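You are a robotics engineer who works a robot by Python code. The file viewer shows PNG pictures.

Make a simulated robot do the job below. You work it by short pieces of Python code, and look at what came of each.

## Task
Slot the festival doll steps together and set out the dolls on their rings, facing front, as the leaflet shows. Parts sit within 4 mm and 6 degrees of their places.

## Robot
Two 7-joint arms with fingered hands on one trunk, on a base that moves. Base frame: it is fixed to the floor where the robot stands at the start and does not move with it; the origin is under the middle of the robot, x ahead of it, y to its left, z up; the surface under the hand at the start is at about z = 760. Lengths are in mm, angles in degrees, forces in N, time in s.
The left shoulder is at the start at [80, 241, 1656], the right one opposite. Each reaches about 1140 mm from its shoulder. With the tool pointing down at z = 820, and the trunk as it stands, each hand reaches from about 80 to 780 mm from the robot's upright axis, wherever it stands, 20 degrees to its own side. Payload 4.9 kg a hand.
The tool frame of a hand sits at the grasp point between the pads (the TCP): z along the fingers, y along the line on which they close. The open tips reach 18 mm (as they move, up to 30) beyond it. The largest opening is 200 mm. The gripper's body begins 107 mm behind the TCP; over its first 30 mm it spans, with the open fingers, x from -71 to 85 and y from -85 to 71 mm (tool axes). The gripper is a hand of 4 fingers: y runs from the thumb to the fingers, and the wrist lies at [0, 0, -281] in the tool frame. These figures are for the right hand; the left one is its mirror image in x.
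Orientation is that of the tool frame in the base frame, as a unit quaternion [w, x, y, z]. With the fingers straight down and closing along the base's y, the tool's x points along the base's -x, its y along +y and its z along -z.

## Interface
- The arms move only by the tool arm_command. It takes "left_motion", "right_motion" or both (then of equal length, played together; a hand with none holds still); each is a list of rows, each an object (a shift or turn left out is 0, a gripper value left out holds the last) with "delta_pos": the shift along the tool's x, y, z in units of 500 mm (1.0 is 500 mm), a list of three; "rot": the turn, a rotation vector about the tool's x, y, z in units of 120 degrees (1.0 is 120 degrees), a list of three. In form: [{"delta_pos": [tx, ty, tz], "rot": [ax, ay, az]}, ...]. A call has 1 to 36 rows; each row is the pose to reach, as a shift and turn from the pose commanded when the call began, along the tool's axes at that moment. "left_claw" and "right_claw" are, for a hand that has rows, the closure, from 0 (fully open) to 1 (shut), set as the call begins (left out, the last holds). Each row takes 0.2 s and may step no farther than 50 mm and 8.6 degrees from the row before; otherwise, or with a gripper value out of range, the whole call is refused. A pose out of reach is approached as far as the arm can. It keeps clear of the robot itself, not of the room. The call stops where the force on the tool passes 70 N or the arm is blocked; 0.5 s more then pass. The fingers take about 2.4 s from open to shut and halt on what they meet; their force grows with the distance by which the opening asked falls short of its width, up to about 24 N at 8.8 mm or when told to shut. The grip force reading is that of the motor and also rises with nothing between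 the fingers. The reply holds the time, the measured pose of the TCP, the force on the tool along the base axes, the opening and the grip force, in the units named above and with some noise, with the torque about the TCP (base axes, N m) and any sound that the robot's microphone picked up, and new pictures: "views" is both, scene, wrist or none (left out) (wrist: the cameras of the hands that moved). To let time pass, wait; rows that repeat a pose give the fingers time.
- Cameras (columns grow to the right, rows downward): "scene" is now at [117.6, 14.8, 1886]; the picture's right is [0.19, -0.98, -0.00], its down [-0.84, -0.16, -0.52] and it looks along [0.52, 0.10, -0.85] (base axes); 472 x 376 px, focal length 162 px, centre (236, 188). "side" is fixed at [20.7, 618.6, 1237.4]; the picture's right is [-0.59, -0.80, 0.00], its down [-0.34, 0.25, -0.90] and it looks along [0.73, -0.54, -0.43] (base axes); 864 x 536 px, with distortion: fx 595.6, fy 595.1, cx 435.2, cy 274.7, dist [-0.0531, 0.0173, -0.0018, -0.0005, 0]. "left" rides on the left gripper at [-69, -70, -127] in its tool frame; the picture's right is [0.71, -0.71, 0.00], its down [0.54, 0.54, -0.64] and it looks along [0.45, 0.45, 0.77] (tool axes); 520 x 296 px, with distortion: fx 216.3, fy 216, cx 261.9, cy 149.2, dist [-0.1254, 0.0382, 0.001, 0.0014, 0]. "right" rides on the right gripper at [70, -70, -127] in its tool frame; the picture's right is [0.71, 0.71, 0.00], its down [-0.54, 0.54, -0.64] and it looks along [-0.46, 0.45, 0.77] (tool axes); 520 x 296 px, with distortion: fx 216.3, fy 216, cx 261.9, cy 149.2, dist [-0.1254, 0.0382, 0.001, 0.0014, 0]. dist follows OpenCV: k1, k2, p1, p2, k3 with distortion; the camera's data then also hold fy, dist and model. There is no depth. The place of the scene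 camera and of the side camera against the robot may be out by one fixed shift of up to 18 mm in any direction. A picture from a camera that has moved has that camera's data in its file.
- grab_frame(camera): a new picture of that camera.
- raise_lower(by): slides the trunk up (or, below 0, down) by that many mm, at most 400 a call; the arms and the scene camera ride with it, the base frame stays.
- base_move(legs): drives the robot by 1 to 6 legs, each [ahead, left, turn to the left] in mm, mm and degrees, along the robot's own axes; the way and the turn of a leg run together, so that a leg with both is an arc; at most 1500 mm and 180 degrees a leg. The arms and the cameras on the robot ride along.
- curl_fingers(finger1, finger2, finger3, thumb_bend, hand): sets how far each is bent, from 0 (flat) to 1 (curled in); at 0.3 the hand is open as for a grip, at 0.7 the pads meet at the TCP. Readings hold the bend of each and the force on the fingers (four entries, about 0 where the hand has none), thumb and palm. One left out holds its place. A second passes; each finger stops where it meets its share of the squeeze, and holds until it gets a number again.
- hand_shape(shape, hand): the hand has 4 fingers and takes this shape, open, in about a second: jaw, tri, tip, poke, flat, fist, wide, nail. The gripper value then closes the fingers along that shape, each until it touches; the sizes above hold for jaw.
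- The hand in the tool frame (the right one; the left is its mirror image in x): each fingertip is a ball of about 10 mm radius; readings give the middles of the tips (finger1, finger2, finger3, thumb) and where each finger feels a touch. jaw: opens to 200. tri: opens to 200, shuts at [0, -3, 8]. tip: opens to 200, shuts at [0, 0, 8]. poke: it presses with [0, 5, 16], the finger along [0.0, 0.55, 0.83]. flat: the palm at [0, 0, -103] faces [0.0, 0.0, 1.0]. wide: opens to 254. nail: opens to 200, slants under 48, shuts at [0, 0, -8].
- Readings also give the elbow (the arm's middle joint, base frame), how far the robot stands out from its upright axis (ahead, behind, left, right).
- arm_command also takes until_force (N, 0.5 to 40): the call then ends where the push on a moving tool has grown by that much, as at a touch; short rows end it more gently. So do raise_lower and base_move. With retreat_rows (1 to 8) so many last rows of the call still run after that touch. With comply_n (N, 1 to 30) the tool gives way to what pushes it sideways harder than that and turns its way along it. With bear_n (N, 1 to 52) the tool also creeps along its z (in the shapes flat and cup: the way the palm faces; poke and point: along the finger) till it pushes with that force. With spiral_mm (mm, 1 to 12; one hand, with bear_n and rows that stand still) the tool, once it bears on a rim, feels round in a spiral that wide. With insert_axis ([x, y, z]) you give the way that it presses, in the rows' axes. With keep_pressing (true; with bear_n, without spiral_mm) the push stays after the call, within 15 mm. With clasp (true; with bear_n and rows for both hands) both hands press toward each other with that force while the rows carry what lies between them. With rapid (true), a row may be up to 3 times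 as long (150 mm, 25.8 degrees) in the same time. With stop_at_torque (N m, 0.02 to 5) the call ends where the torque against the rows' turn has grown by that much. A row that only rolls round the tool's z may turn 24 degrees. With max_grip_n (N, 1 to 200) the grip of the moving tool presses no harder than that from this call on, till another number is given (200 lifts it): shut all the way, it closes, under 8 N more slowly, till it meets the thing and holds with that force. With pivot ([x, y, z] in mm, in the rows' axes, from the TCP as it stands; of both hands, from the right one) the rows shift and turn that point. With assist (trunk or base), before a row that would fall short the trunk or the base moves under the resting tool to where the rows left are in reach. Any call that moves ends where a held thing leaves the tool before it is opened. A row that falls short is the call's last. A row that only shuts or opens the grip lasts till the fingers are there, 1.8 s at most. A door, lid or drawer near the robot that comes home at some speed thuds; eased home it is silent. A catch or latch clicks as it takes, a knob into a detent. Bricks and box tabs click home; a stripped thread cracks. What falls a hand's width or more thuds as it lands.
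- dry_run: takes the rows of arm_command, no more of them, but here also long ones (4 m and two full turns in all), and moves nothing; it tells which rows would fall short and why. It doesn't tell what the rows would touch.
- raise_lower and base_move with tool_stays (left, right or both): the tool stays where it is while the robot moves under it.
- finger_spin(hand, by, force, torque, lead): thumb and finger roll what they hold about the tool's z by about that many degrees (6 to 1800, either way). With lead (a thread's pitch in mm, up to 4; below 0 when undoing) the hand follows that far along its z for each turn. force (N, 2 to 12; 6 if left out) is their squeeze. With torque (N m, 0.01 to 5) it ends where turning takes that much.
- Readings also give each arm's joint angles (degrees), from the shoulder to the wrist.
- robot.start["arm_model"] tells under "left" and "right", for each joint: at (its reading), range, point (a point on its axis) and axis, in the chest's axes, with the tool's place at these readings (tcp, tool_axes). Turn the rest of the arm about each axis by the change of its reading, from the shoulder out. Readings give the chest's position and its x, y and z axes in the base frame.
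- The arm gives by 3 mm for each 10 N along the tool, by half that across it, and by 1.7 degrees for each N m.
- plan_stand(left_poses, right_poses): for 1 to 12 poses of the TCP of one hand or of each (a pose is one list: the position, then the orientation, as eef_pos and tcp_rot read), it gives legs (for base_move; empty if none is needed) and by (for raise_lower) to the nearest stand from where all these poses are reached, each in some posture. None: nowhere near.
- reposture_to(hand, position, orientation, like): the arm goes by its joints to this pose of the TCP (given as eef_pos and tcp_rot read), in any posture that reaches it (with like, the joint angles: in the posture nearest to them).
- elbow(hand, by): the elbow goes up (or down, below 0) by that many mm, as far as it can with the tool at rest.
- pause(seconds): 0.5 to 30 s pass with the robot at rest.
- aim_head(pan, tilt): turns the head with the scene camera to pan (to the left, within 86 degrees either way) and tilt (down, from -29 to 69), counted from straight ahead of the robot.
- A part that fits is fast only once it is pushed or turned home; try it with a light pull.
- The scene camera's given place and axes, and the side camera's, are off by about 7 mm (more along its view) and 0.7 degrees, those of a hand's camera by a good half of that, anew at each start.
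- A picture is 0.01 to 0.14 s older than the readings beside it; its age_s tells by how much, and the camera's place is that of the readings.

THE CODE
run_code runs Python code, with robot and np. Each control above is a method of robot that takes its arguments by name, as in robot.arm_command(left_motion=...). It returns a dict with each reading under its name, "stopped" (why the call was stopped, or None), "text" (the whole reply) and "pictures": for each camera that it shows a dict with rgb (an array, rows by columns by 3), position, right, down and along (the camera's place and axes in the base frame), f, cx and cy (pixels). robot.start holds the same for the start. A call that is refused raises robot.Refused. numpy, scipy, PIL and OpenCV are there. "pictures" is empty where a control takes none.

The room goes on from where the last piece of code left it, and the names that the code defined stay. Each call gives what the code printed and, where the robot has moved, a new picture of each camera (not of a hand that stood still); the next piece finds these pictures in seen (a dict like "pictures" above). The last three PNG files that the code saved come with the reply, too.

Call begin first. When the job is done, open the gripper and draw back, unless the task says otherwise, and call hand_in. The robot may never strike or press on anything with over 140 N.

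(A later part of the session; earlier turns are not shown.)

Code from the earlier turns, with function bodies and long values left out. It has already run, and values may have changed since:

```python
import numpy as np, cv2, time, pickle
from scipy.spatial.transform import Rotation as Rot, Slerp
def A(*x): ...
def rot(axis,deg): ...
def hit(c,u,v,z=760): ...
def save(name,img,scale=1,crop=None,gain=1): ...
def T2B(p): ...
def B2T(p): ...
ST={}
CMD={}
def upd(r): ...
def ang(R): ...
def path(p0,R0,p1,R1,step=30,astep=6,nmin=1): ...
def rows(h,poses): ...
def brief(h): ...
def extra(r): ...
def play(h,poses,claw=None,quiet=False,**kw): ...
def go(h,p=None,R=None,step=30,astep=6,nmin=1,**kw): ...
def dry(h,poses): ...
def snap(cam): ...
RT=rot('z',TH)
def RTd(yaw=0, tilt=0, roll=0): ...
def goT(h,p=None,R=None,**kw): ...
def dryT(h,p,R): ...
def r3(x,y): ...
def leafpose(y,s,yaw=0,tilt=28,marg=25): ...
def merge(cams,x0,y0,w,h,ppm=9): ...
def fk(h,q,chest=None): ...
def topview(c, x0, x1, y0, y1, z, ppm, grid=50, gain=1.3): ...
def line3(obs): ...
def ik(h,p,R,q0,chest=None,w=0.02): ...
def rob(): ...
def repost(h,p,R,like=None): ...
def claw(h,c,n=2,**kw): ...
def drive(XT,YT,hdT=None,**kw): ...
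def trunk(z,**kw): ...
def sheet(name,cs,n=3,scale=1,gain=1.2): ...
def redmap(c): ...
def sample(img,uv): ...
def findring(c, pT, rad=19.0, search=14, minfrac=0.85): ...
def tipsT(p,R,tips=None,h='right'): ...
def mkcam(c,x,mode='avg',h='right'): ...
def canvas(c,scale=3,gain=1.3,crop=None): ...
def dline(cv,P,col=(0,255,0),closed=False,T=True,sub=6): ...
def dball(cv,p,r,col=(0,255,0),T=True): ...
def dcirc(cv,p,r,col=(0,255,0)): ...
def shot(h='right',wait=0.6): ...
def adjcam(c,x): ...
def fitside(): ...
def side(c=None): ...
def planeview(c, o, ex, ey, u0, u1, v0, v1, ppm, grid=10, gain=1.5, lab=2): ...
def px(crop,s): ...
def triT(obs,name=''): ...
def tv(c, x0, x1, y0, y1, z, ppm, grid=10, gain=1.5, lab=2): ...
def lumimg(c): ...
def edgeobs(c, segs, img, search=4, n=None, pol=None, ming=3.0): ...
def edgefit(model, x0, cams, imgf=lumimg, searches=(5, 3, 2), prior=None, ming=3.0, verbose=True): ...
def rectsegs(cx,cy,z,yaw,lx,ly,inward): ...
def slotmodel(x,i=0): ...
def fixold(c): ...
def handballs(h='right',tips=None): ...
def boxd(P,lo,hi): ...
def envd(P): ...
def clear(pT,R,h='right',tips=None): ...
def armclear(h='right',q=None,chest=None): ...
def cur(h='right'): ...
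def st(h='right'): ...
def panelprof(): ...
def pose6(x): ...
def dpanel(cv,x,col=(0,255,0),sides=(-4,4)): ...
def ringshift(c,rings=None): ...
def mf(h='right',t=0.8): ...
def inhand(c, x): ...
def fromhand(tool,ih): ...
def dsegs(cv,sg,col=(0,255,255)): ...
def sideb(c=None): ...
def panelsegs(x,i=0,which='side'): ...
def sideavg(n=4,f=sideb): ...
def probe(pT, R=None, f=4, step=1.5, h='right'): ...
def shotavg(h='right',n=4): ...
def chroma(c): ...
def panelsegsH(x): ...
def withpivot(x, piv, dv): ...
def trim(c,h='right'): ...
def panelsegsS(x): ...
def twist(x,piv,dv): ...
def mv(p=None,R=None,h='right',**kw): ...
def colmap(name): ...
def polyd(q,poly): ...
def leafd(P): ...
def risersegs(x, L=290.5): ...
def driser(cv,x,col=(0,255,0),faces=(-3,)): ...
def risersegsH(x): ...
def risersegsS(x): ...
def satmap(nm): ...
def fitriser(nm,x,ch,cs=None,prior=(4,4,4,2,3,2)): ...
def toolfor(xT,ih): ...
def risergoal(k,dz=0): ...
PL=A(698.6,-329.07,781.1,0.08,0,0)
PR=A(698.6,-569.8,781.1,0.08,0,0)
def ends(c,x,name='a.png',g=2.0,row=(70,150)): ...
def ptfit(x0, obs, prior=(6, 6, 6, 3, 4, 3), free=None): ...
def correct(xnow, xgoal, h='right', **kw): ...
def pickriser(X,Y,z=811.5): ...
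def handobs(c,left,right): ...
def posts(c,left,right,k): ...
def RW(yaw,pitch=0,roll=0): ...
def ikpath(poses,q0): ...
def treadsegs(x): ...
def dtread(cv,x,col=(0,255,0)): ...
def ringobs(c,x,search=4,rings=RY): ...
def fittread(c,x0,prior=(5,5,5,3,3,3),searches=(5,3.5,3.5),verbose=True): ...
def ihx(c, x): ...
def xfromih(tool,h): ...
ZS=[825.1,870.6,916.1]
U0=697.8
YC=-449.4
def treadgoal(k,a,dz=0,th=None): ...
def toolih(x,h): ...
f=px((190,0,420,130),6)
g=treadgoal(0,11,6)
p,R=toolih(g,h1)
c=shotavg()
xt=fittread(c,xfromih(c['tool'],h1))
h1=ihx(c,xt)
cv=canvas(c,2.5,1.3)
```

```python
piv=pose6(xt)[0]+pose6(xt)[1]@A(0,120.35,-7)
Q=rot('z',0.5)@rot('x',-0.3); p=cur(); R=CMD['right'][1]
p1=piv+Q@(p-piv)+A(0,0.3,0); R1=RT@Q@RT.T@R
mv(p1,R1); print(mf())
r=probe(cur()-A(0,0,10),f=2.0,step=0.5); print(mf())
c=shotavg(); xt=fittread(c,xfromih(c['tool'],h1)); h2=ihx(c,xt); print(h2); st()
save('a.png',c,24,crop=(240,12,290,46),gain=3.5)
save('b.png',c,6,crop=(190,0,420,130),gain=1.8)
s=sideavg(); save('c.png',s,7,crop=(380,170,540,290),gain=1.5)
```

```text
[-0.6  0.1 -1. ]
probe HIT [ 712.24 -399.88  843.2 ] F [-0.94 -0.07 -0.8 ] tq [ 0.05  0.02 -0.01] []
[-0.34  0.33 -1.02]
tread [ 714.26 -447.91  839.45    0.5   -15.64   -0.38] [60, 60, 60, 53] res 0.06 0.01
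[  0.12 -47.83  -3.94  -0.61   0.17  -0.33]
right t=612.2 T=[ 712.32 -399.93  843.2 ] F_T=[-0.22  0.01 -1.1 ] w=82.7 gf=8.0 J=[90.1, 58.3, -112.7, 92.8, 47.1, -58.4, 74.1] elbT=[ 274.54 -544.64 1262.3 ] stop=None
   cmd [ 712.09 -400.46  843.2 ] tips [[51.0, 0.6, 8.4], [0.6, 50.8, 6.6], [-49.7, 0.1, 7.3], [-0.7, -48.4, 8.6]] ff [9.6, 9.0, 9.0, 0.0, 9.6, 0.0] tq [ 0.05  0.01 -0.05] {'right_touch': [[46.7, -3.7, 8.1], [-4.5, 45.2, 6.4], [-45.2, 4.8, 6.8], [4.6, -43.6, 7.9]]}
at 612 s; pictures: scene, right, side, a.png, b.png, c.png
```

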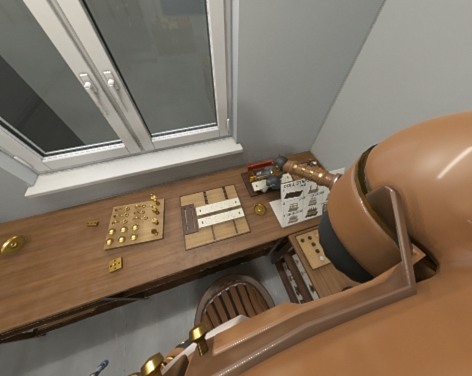

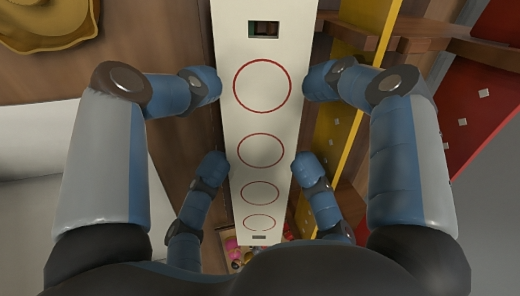

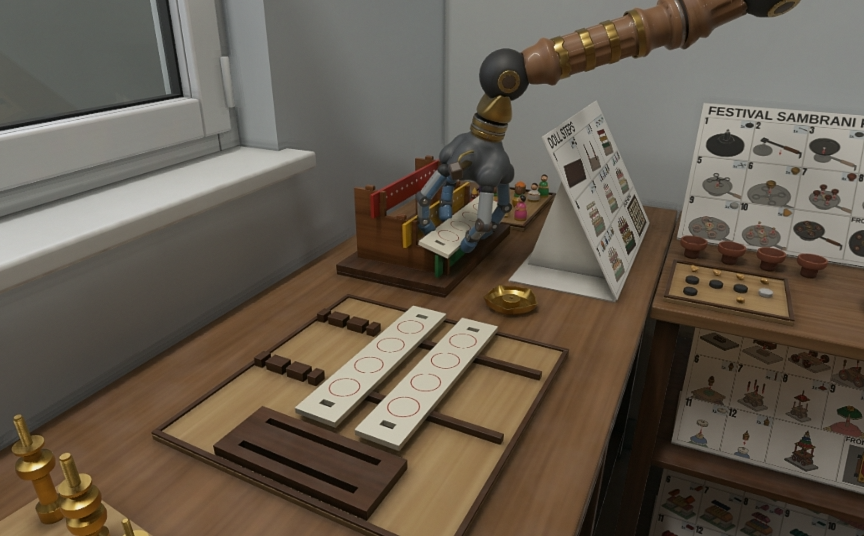

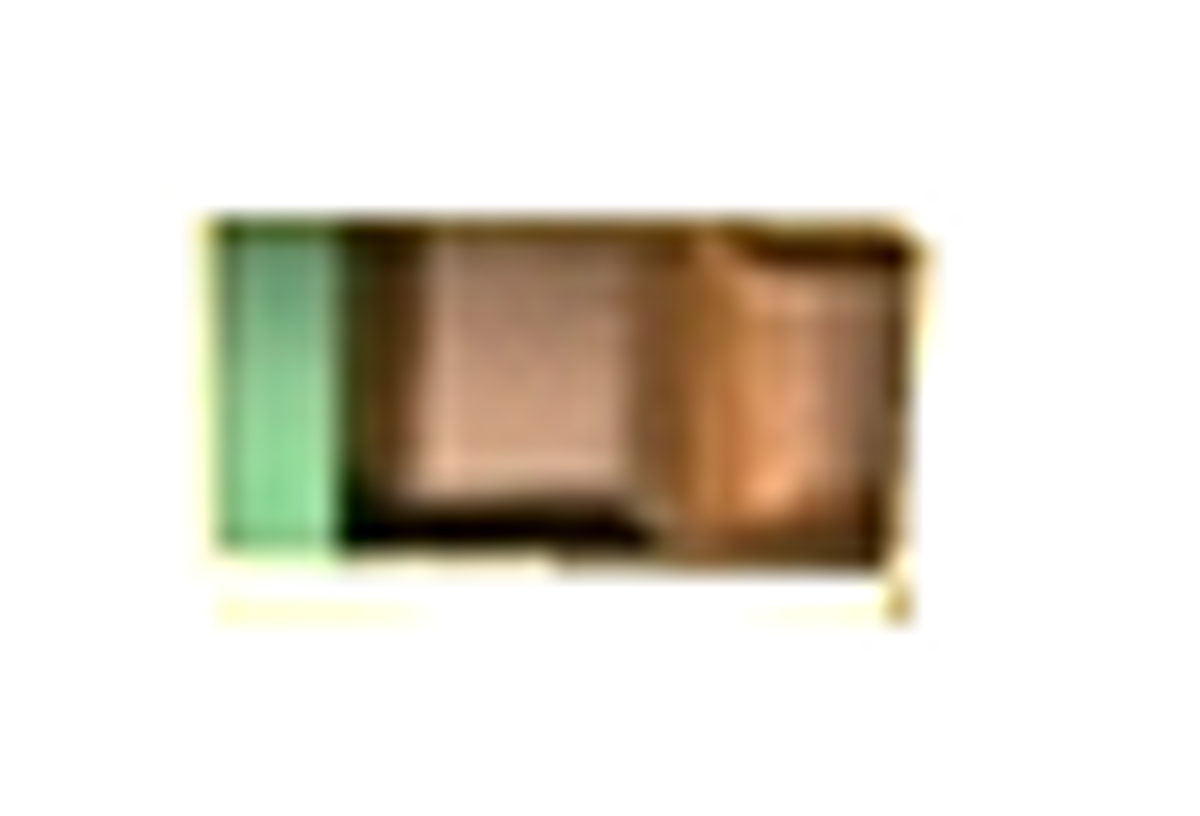

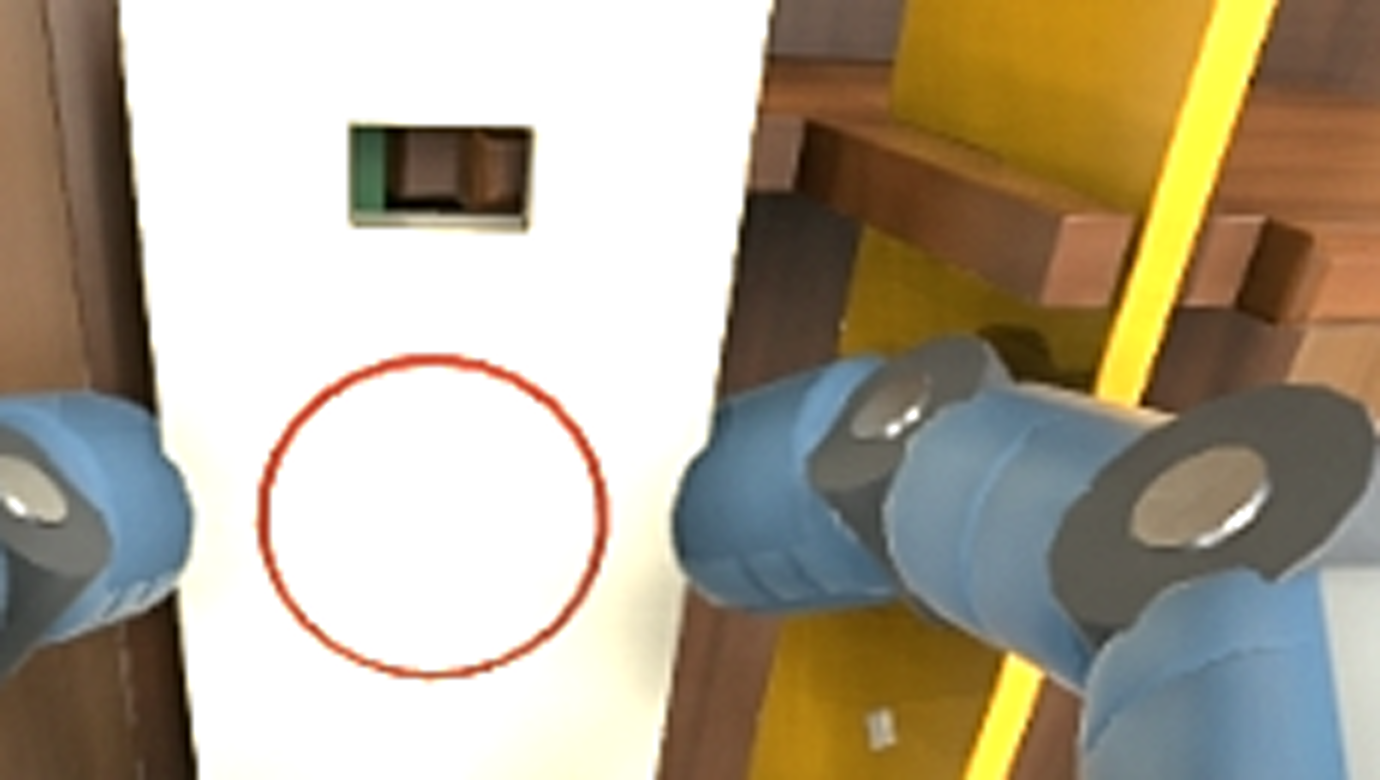

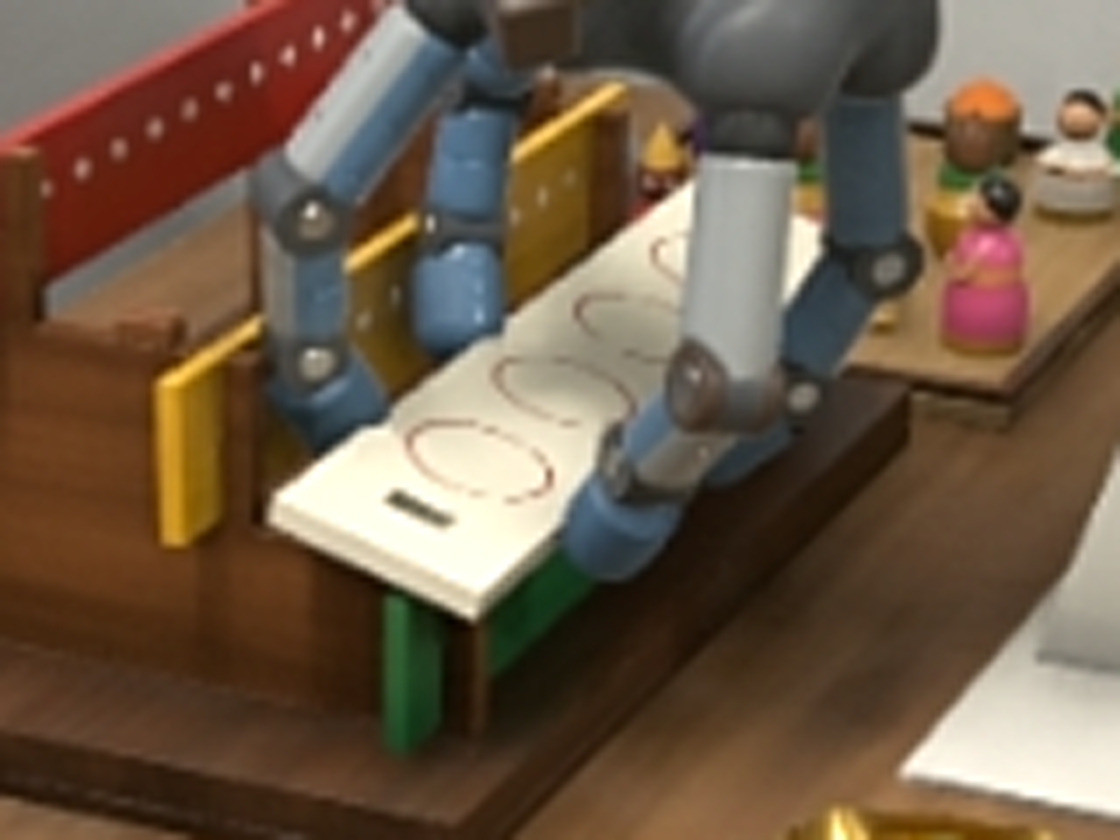

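```python
mv(cur()+A(0,-0.8,0))
r=probe(cur()-A(0,0,7),f=3.0,step=0.5); print(mf())
c=shotavg(); xt=fittread(c,xfromih(c['tool'],h1)); h2=ihx(c,xt); print(h2); st()
save('a.png',c,24,crop=(240,12,290,46),gain=3.5)
save('b.png',c,6,crop=(190,0,420,130),gain=1.8)
s=sideavg(); save('c.png',s,7,crop=(380,170,540,290),gain=1.5)
```

```text
probe HIT [ 713.54 -401.48  842.1 ] F [0.56 0.84 1.9 ] tq [ 0.01  0.03 -0.05] []
[-0.3   0.58  1.53]
tread [ 714.94 -449.08  838.44    0.53  -15.42   -0.42] [60, 60, 60, 52] res 0.06 0.01
[  0.16 -47.75  -3.75  -0.61   0.28  -0.33]
right t=615.4 T=[ 713.58 -401.39  842.1 ] F_T=[0.5 0.3 1.8] w=82.7 gf=7.8 J=[90.1, 58.3, -112.6, 92.6, 47.2, -58.3, 73.9] elbT=[ 274.54 -544.64 1262.3 ] stop=None
   cmd [ 712.09 -401.26  842.1 ] tips [[51.0, 0.6, 8.4], [0.6, 50.8, 6.6], [-49.7, 0.1, 7.3], [-0.7, -48.4, 8.6]] ff [9.8, 8.7, 8.9, 0.0, 9.2, 0.0] tq [ 0.07  0.04 -0.03] {'right_touch': [[47.7, -3.8, 8.2], [-3.8, 45.3, 7.2], [-44.6, 5.2, 6.8], [5.4, -43.7, 8.1]]}
at 615 s; pictures: scene, side, a.png, b.png, c.png
```

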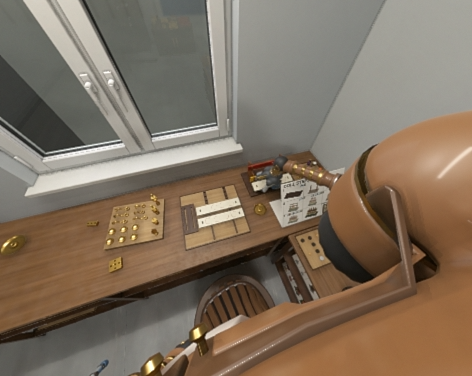

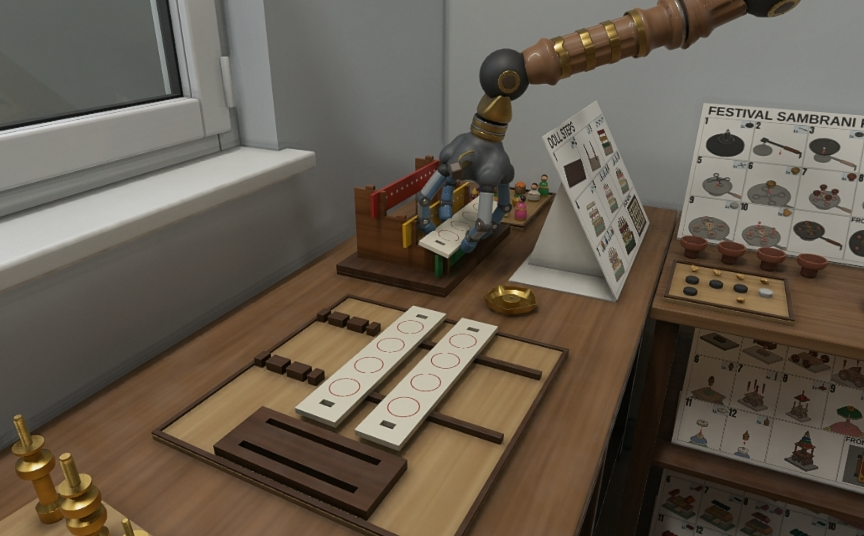

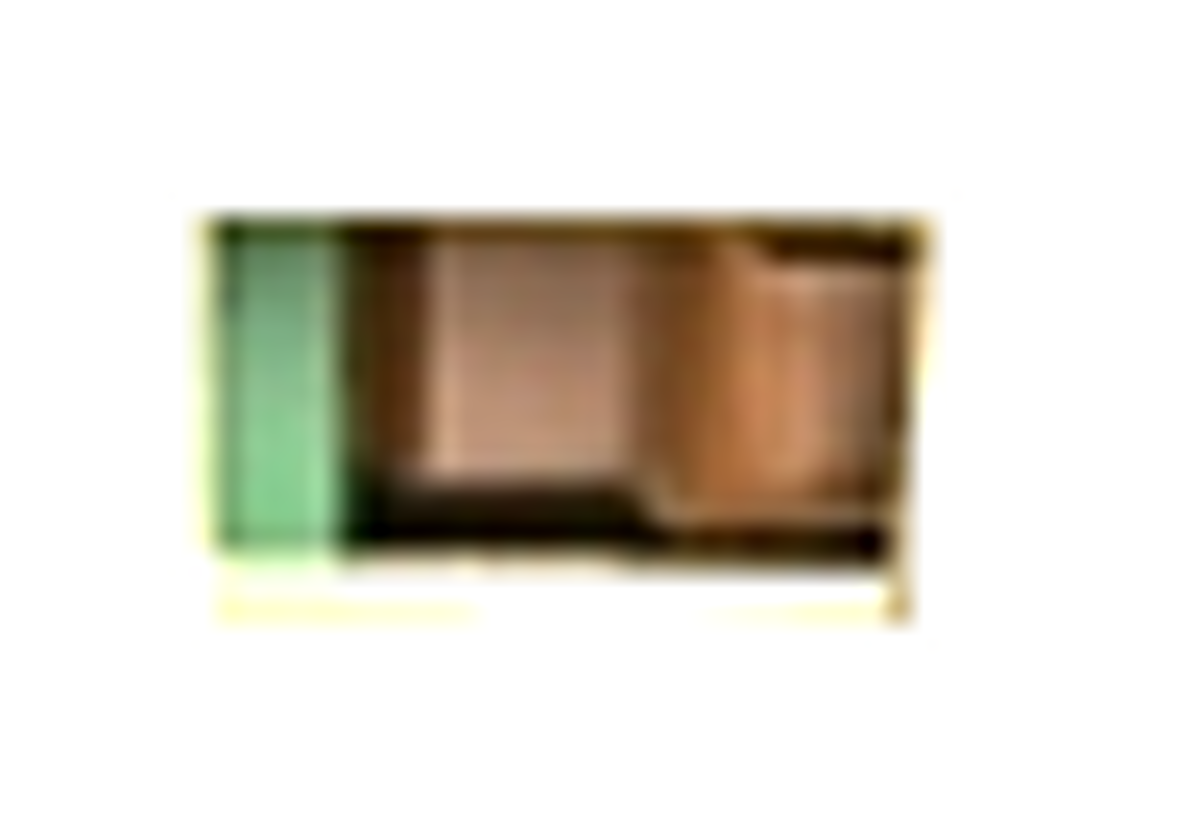

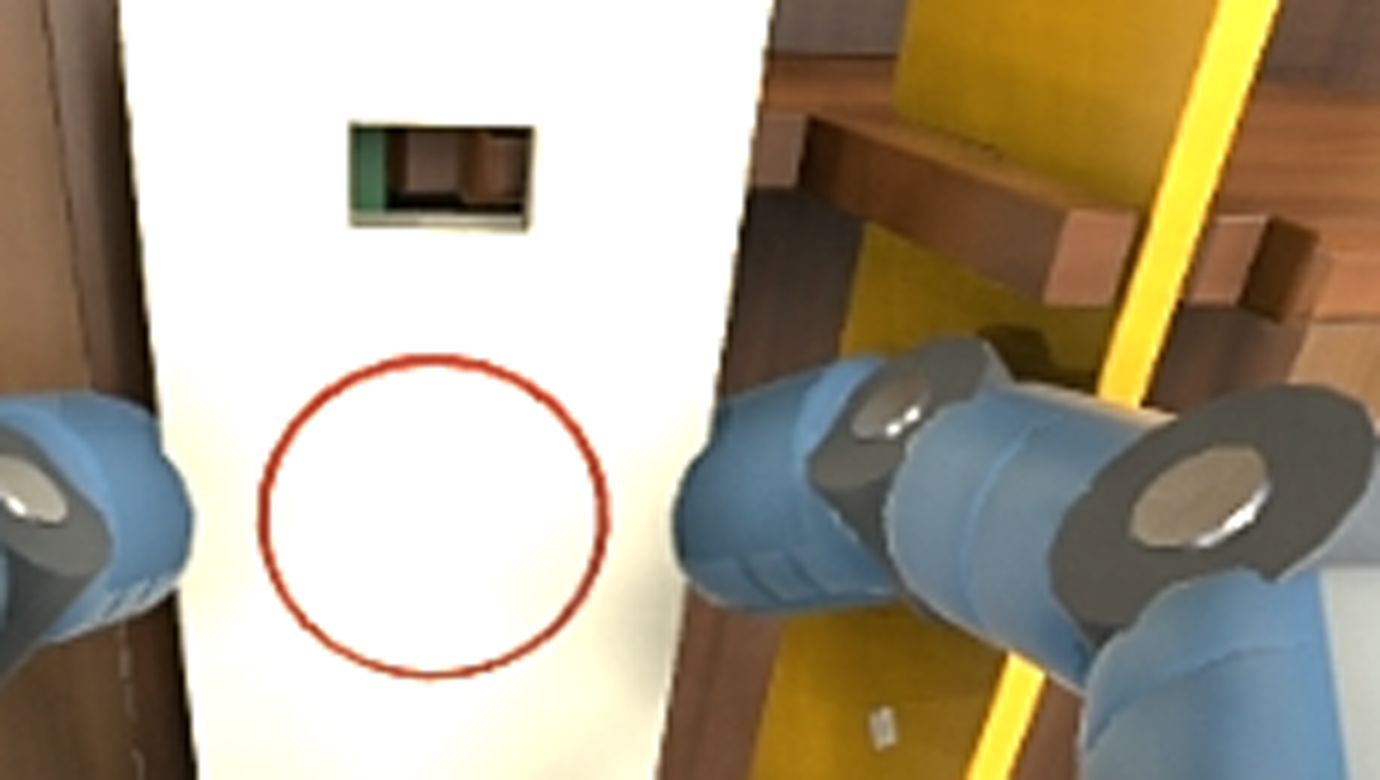

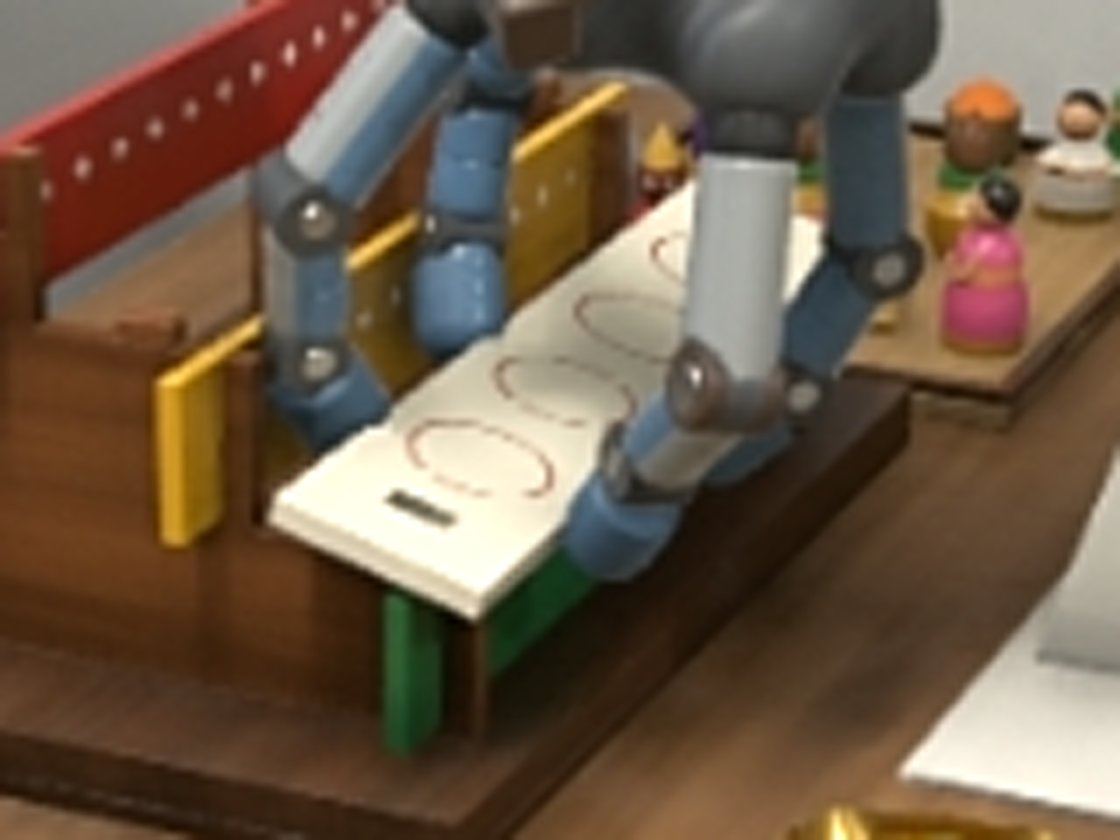

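```python
claw('right',0.54,4,quiet=True); st()
c=shotavg(); xt=fittread(c,xt); print(ihx(c,xt),mf())
save('a.png',c,24,crop=(240,12,290,46),gain=3.5)
save('b.png',c,2.5,gain=1.4)
```

```text
right t=617.1 T=[ 713.18 -401.52  841.6 ] F_T=[-3.57  0.31 -0.2 ] w=91.0 gf=0.1 J=[90.2, 58.2, -112.7, 92.7, 46.9, -58.3, 74.2] elbT=[ 276.05 -541.59 1260.9 ] stop=None
   cmd [ 712.09 -401.26  842.1 ] tips [[55.2, 1.8, 8.5], [0.4, 54.9, 7.1], [-53.9, 0.1, 8.2], [0.3, -53.4, 8.4]] ff [0.1, 2.9, 0.0, 0.1, 0.0, 0.0] tq [ 0.01 -0.06 -0.11] {'right_touch': [None, [7.2, 80.5, -9.7], None, None]}
tread [ 714.29 -450.5   839.32    0.09  -16.02   -0.31] [60, 60, 60, 58] res 0.06 -0.0
[ -0.06 -48.95  -3.47  -0.87  -0.12  -0.25] [-3.58  1.08 -0.53]
at 619 s; pictures: scene, right, side, a.png, b.png
```

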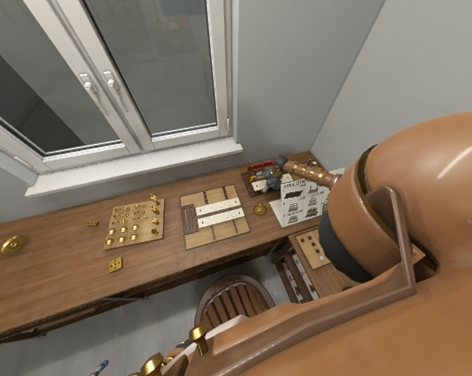

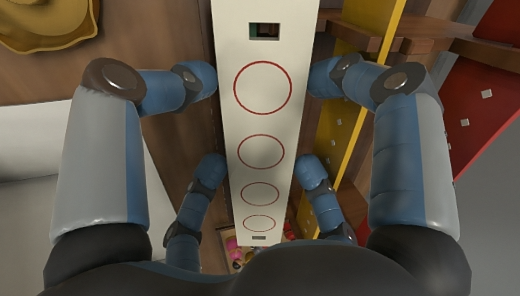

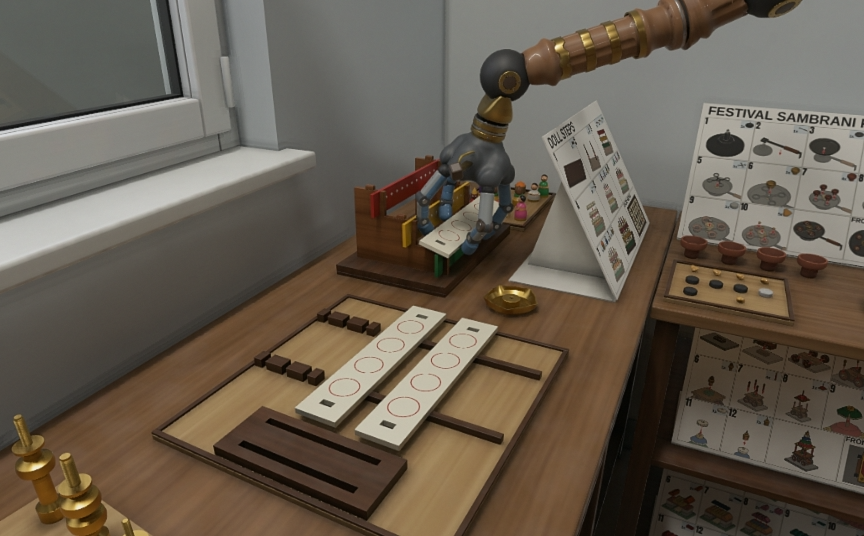

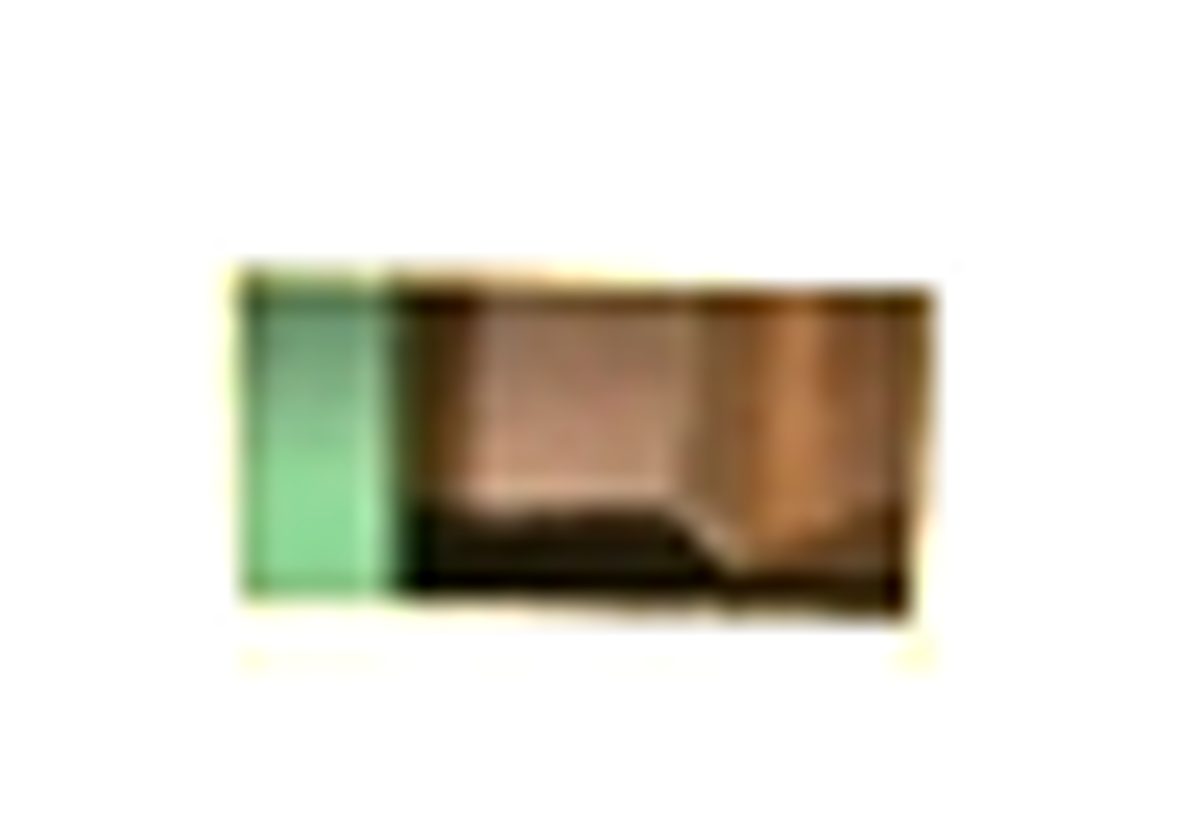

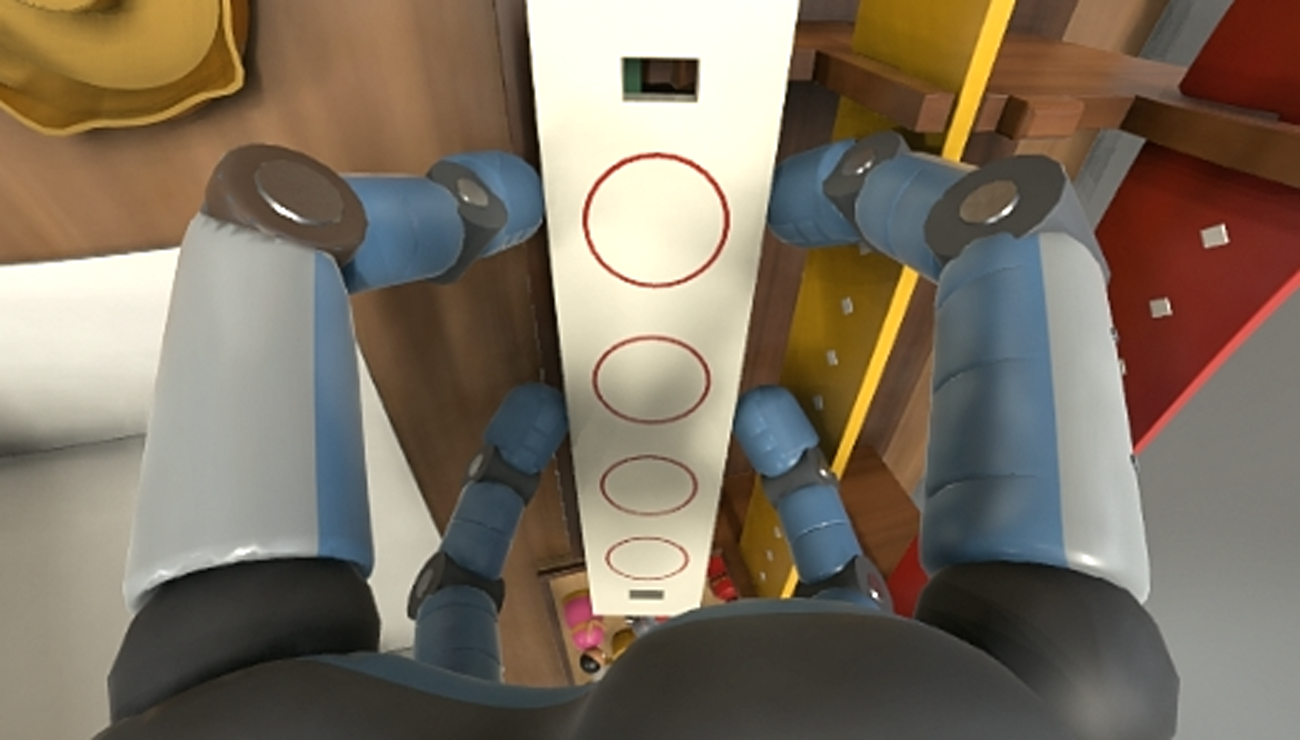

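```python
up=-B2T(CMD['right'][1][:,2])
mv(cur()+A(-1.0,0,0)); print(mf())
mv(cur()+up*6+A(-0.5,0,0),step=2); print(mf())
mv(cur()+up*30,step=6); print(mf())
c=shotavg(); xt=fittread(c,xt); st()
save('b.png',c,2.5,gain=1.4)
s=sideavg(); save('c.png',s,5,crop=(330,140,560,300),gain=1.5)
```

```text
[-2.61  0.18 -0.39]
[-0.08 -0.09 -0.15]
[ 0.08  0.19 -0.13]
tread [ 713.28 -449.89  838.76    0.26  -16.21   -0.25] [60, 60, 60, 54] res 0.07 -0.0
right t=624.7 T=[ 700.64 -400.4   877.4 ] F_T=[-0.08  0.49  0.  ] w=92.3 gf=0.0 J=[92.6, 60.0, -112.0, 98.3, 47.5, -61.7, 75.1] elbT=[ 258.62 -557.13 1275.7 ] stop=None
   cmd [ 700.92 -401.3   876.78] tips [[54.4, 0.3, 8.4], [-0.5, 55.3, 7.9], [-54.5, 0.4, 8.1], [-0.4, -54.8, 8.1]] ff [0.0, 0.0, 0.0, 0.0, 0.1, 0.0] tq [ 0.01 -0.    0.  ] {'right_touch': [None, [8.4, 80.6, -8.8], None, None]}
at 625 s; pictures: scene, right, side, b.png, c.png
```

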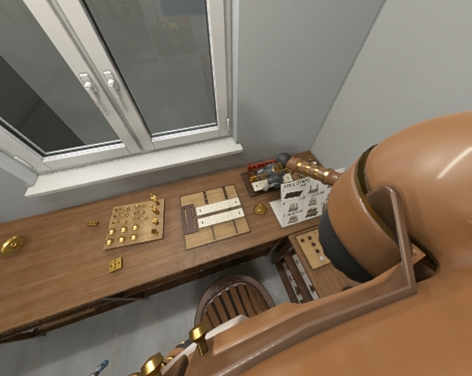

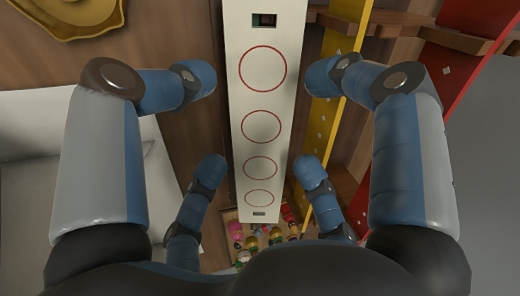

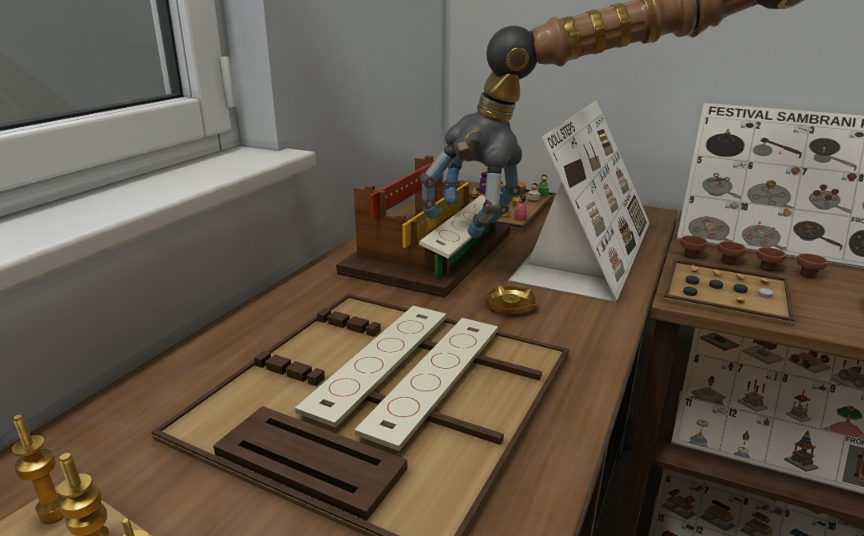

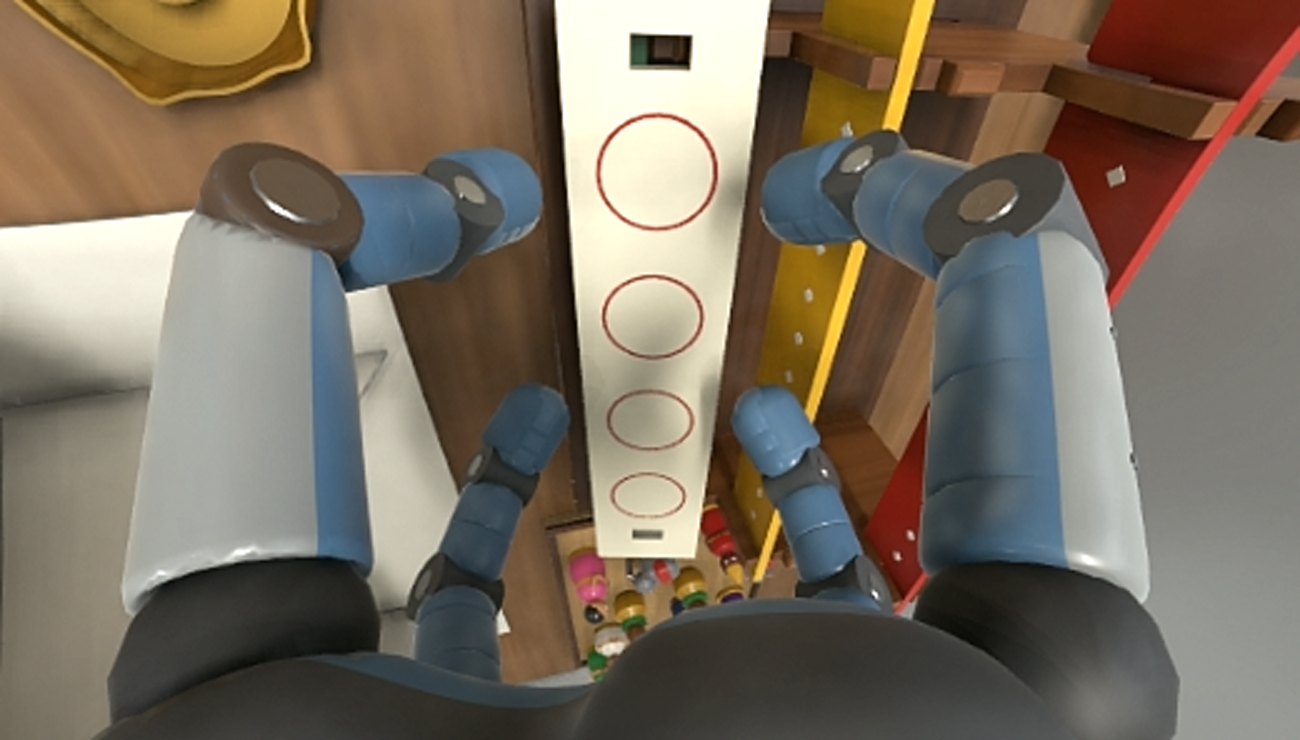

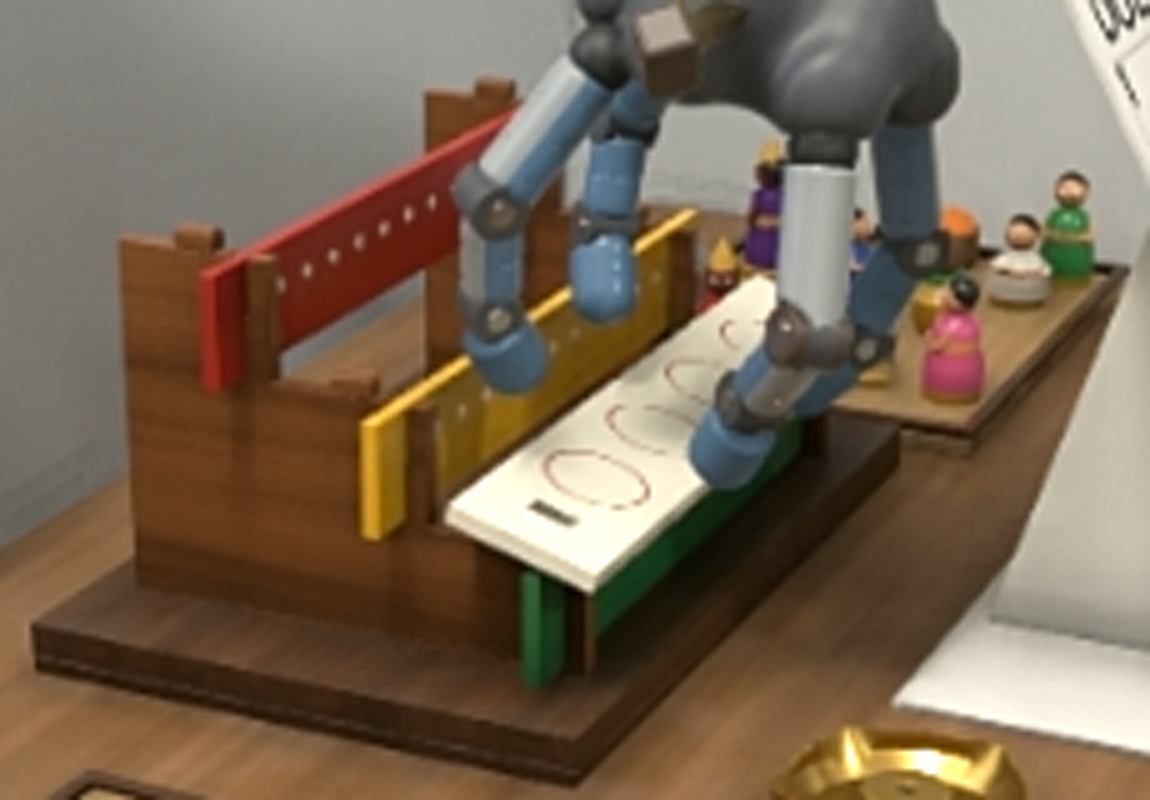

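```python
xt0=xt.copy()
mv(A(700,-380,1000),RTd(-135),step=20,astep=4)
ims=[]
for b in (0.0,0.15,0.5,0.85,1.0):
    r=robot.curl_fingers(finger1=0.55,finger2=b,finger3=b,thumb_bend=0.55,hand='right') if b<0.7 else robot.curl_fingers(finger1=0.45,finger2=b,finger3=b,thumb_bend=0.45,hand='right')
    upd(r); print(b,ST['right_fingertips'],ST['right_finger forces'])
    ims.append(side()['rgb'][0:260,330:560])
r=robot.hand_shape(shape='flat',hand='right'); upd(r); print('flat',ST['right_fingertips'])
ims.append(side()['rgb'][0:260,330:560])
save('a.png',np.vstack([np.hstack(ims[:3]),np.hstack(ims[3:])]),2,gain=1.4)
```

```text
0.0 [[47.6, -0.7, 7.9], [0.5, 74.4, 10.4], [-73.6, 0.5, 10.6], [0.1, -47.1, 8.2]] [0.0, 0.1, 0.0, 0.0, 0.0, 0.1]
0.15 [[47.6, -0.7, 7.9], [0.5, 96.0, 7.2], [-96.6, 0.9, 7.3], [0.1, -47.1, 8.2]] [0.0, 0.0, 0.0, 0.0, 0.0, 0.1]
0.5 [[47.6, -0.7, 7.9], [0.2, 78.7, 7.9], [-79.3, -0.4, 7.9], [0.1, -47.1, 8.2]] [0.1, 0.0, 0.0, 0.0, 0.0, 0.0]
0.85 [[62.9, 0.4, 8.7], [0.4, 58.1, 6.6], [-57.8, -0.4, 7.1], [0.1, -71.1, 8.4]] [0.0, 0.0, 0.0, 0.0, 0.0, 0.0]
1.0 [[72.4, 0.4, 7.5], [0.4, 40.3, 3.7], [-40.2, -0.1, 4.3], [-0.4, -71.6, 8.3]] [0.1, 0.0, 0.0, 0.0, 0.1, 0.1]
flat [[37.7, 5.2, 19.8], [-0.4, 33.6, 18.4], [-32.1, 3.6, 18.4], [-0.3, 24.5, -7.4]]
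at 634 s; pictures: scene, right, side, a.png
```

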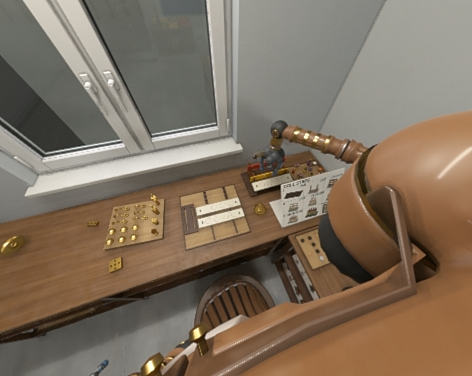

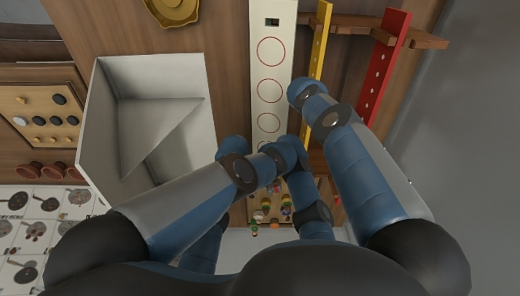

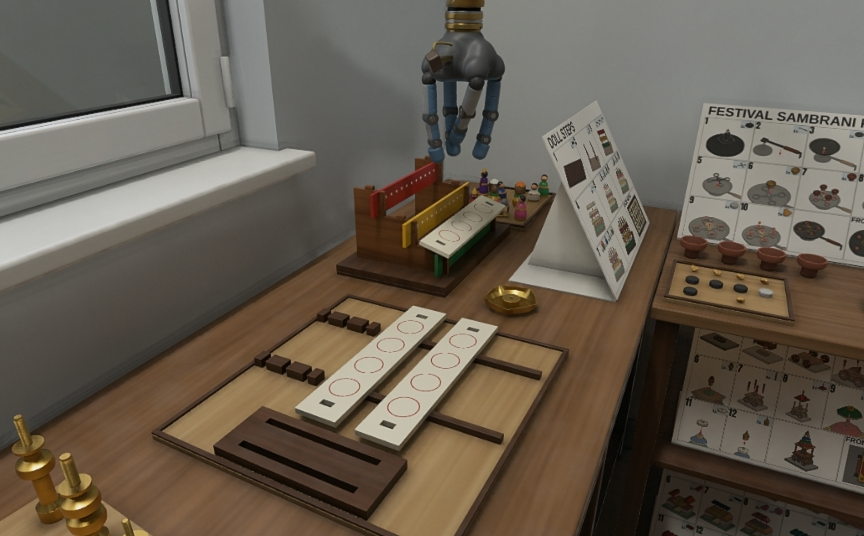

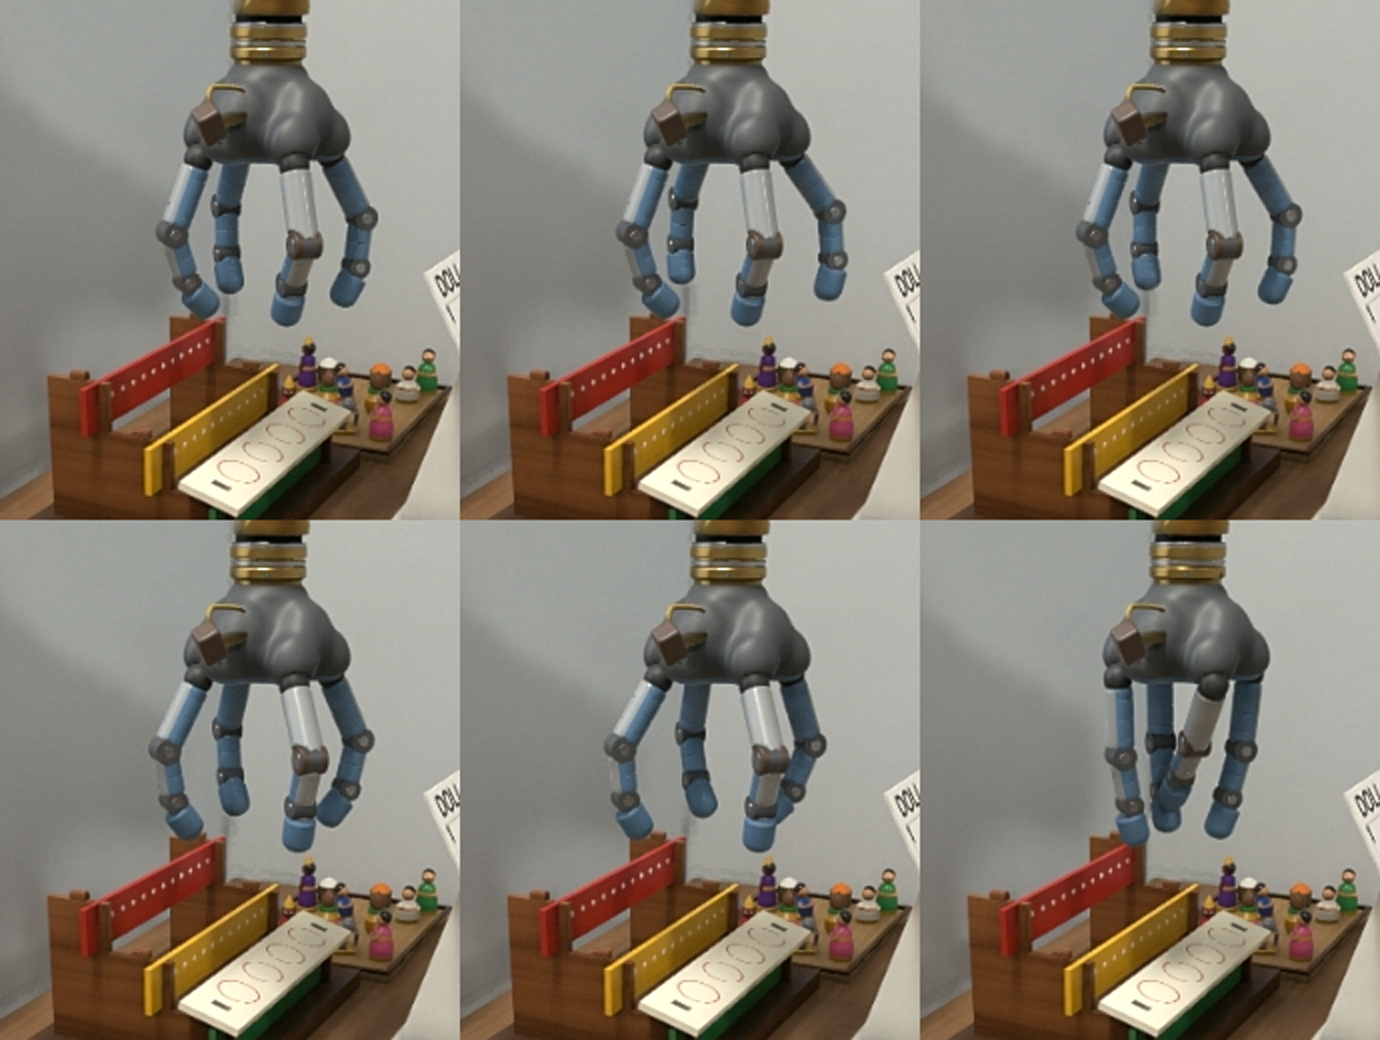

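```python
upd(robot.pause(seconds=1.0)); T_=[]
for i in range(4): upd(robot.pause(seconds=0.5)); T_.append(ST['right_fingertips'])
print(np.mean(T_,0))
c=shotavg(); cL=c
save('a.png',c,4,crop=(50,30,330,260),gain=1.2)
for uv in[(203,98),(205,53),(222,243)]: print(B2T(hit(c,*uv,z=766)))
print(B2T(hit(c,98,57,z=1030)),B2T(hit(c,76,180,z=1030)))
xt=fittread(c,xt0)
```

```text
[[ 32.3    4.5   18.5 ]
 [ -0.85  35.7   19.8 ]
 [-32.1    3.6   18.4 ]
 [ -0.08  26.08  -8.6 ]]
[ 594.17 -472.07  766.  ]
[ 609.79 -388.8   766.  ]
[  562.05 -1069.66   766.  ]
[ 624.51 -310.29 1030.  ] [ 560.   -400.61 1030.  ]
tread [ 714.62 -450.6   837.14    0.35  -15.95   -0.54] [60, 59, 58, 26] res 0.06 -0.03
at 638 s; pictures: scene, side, a.png
```

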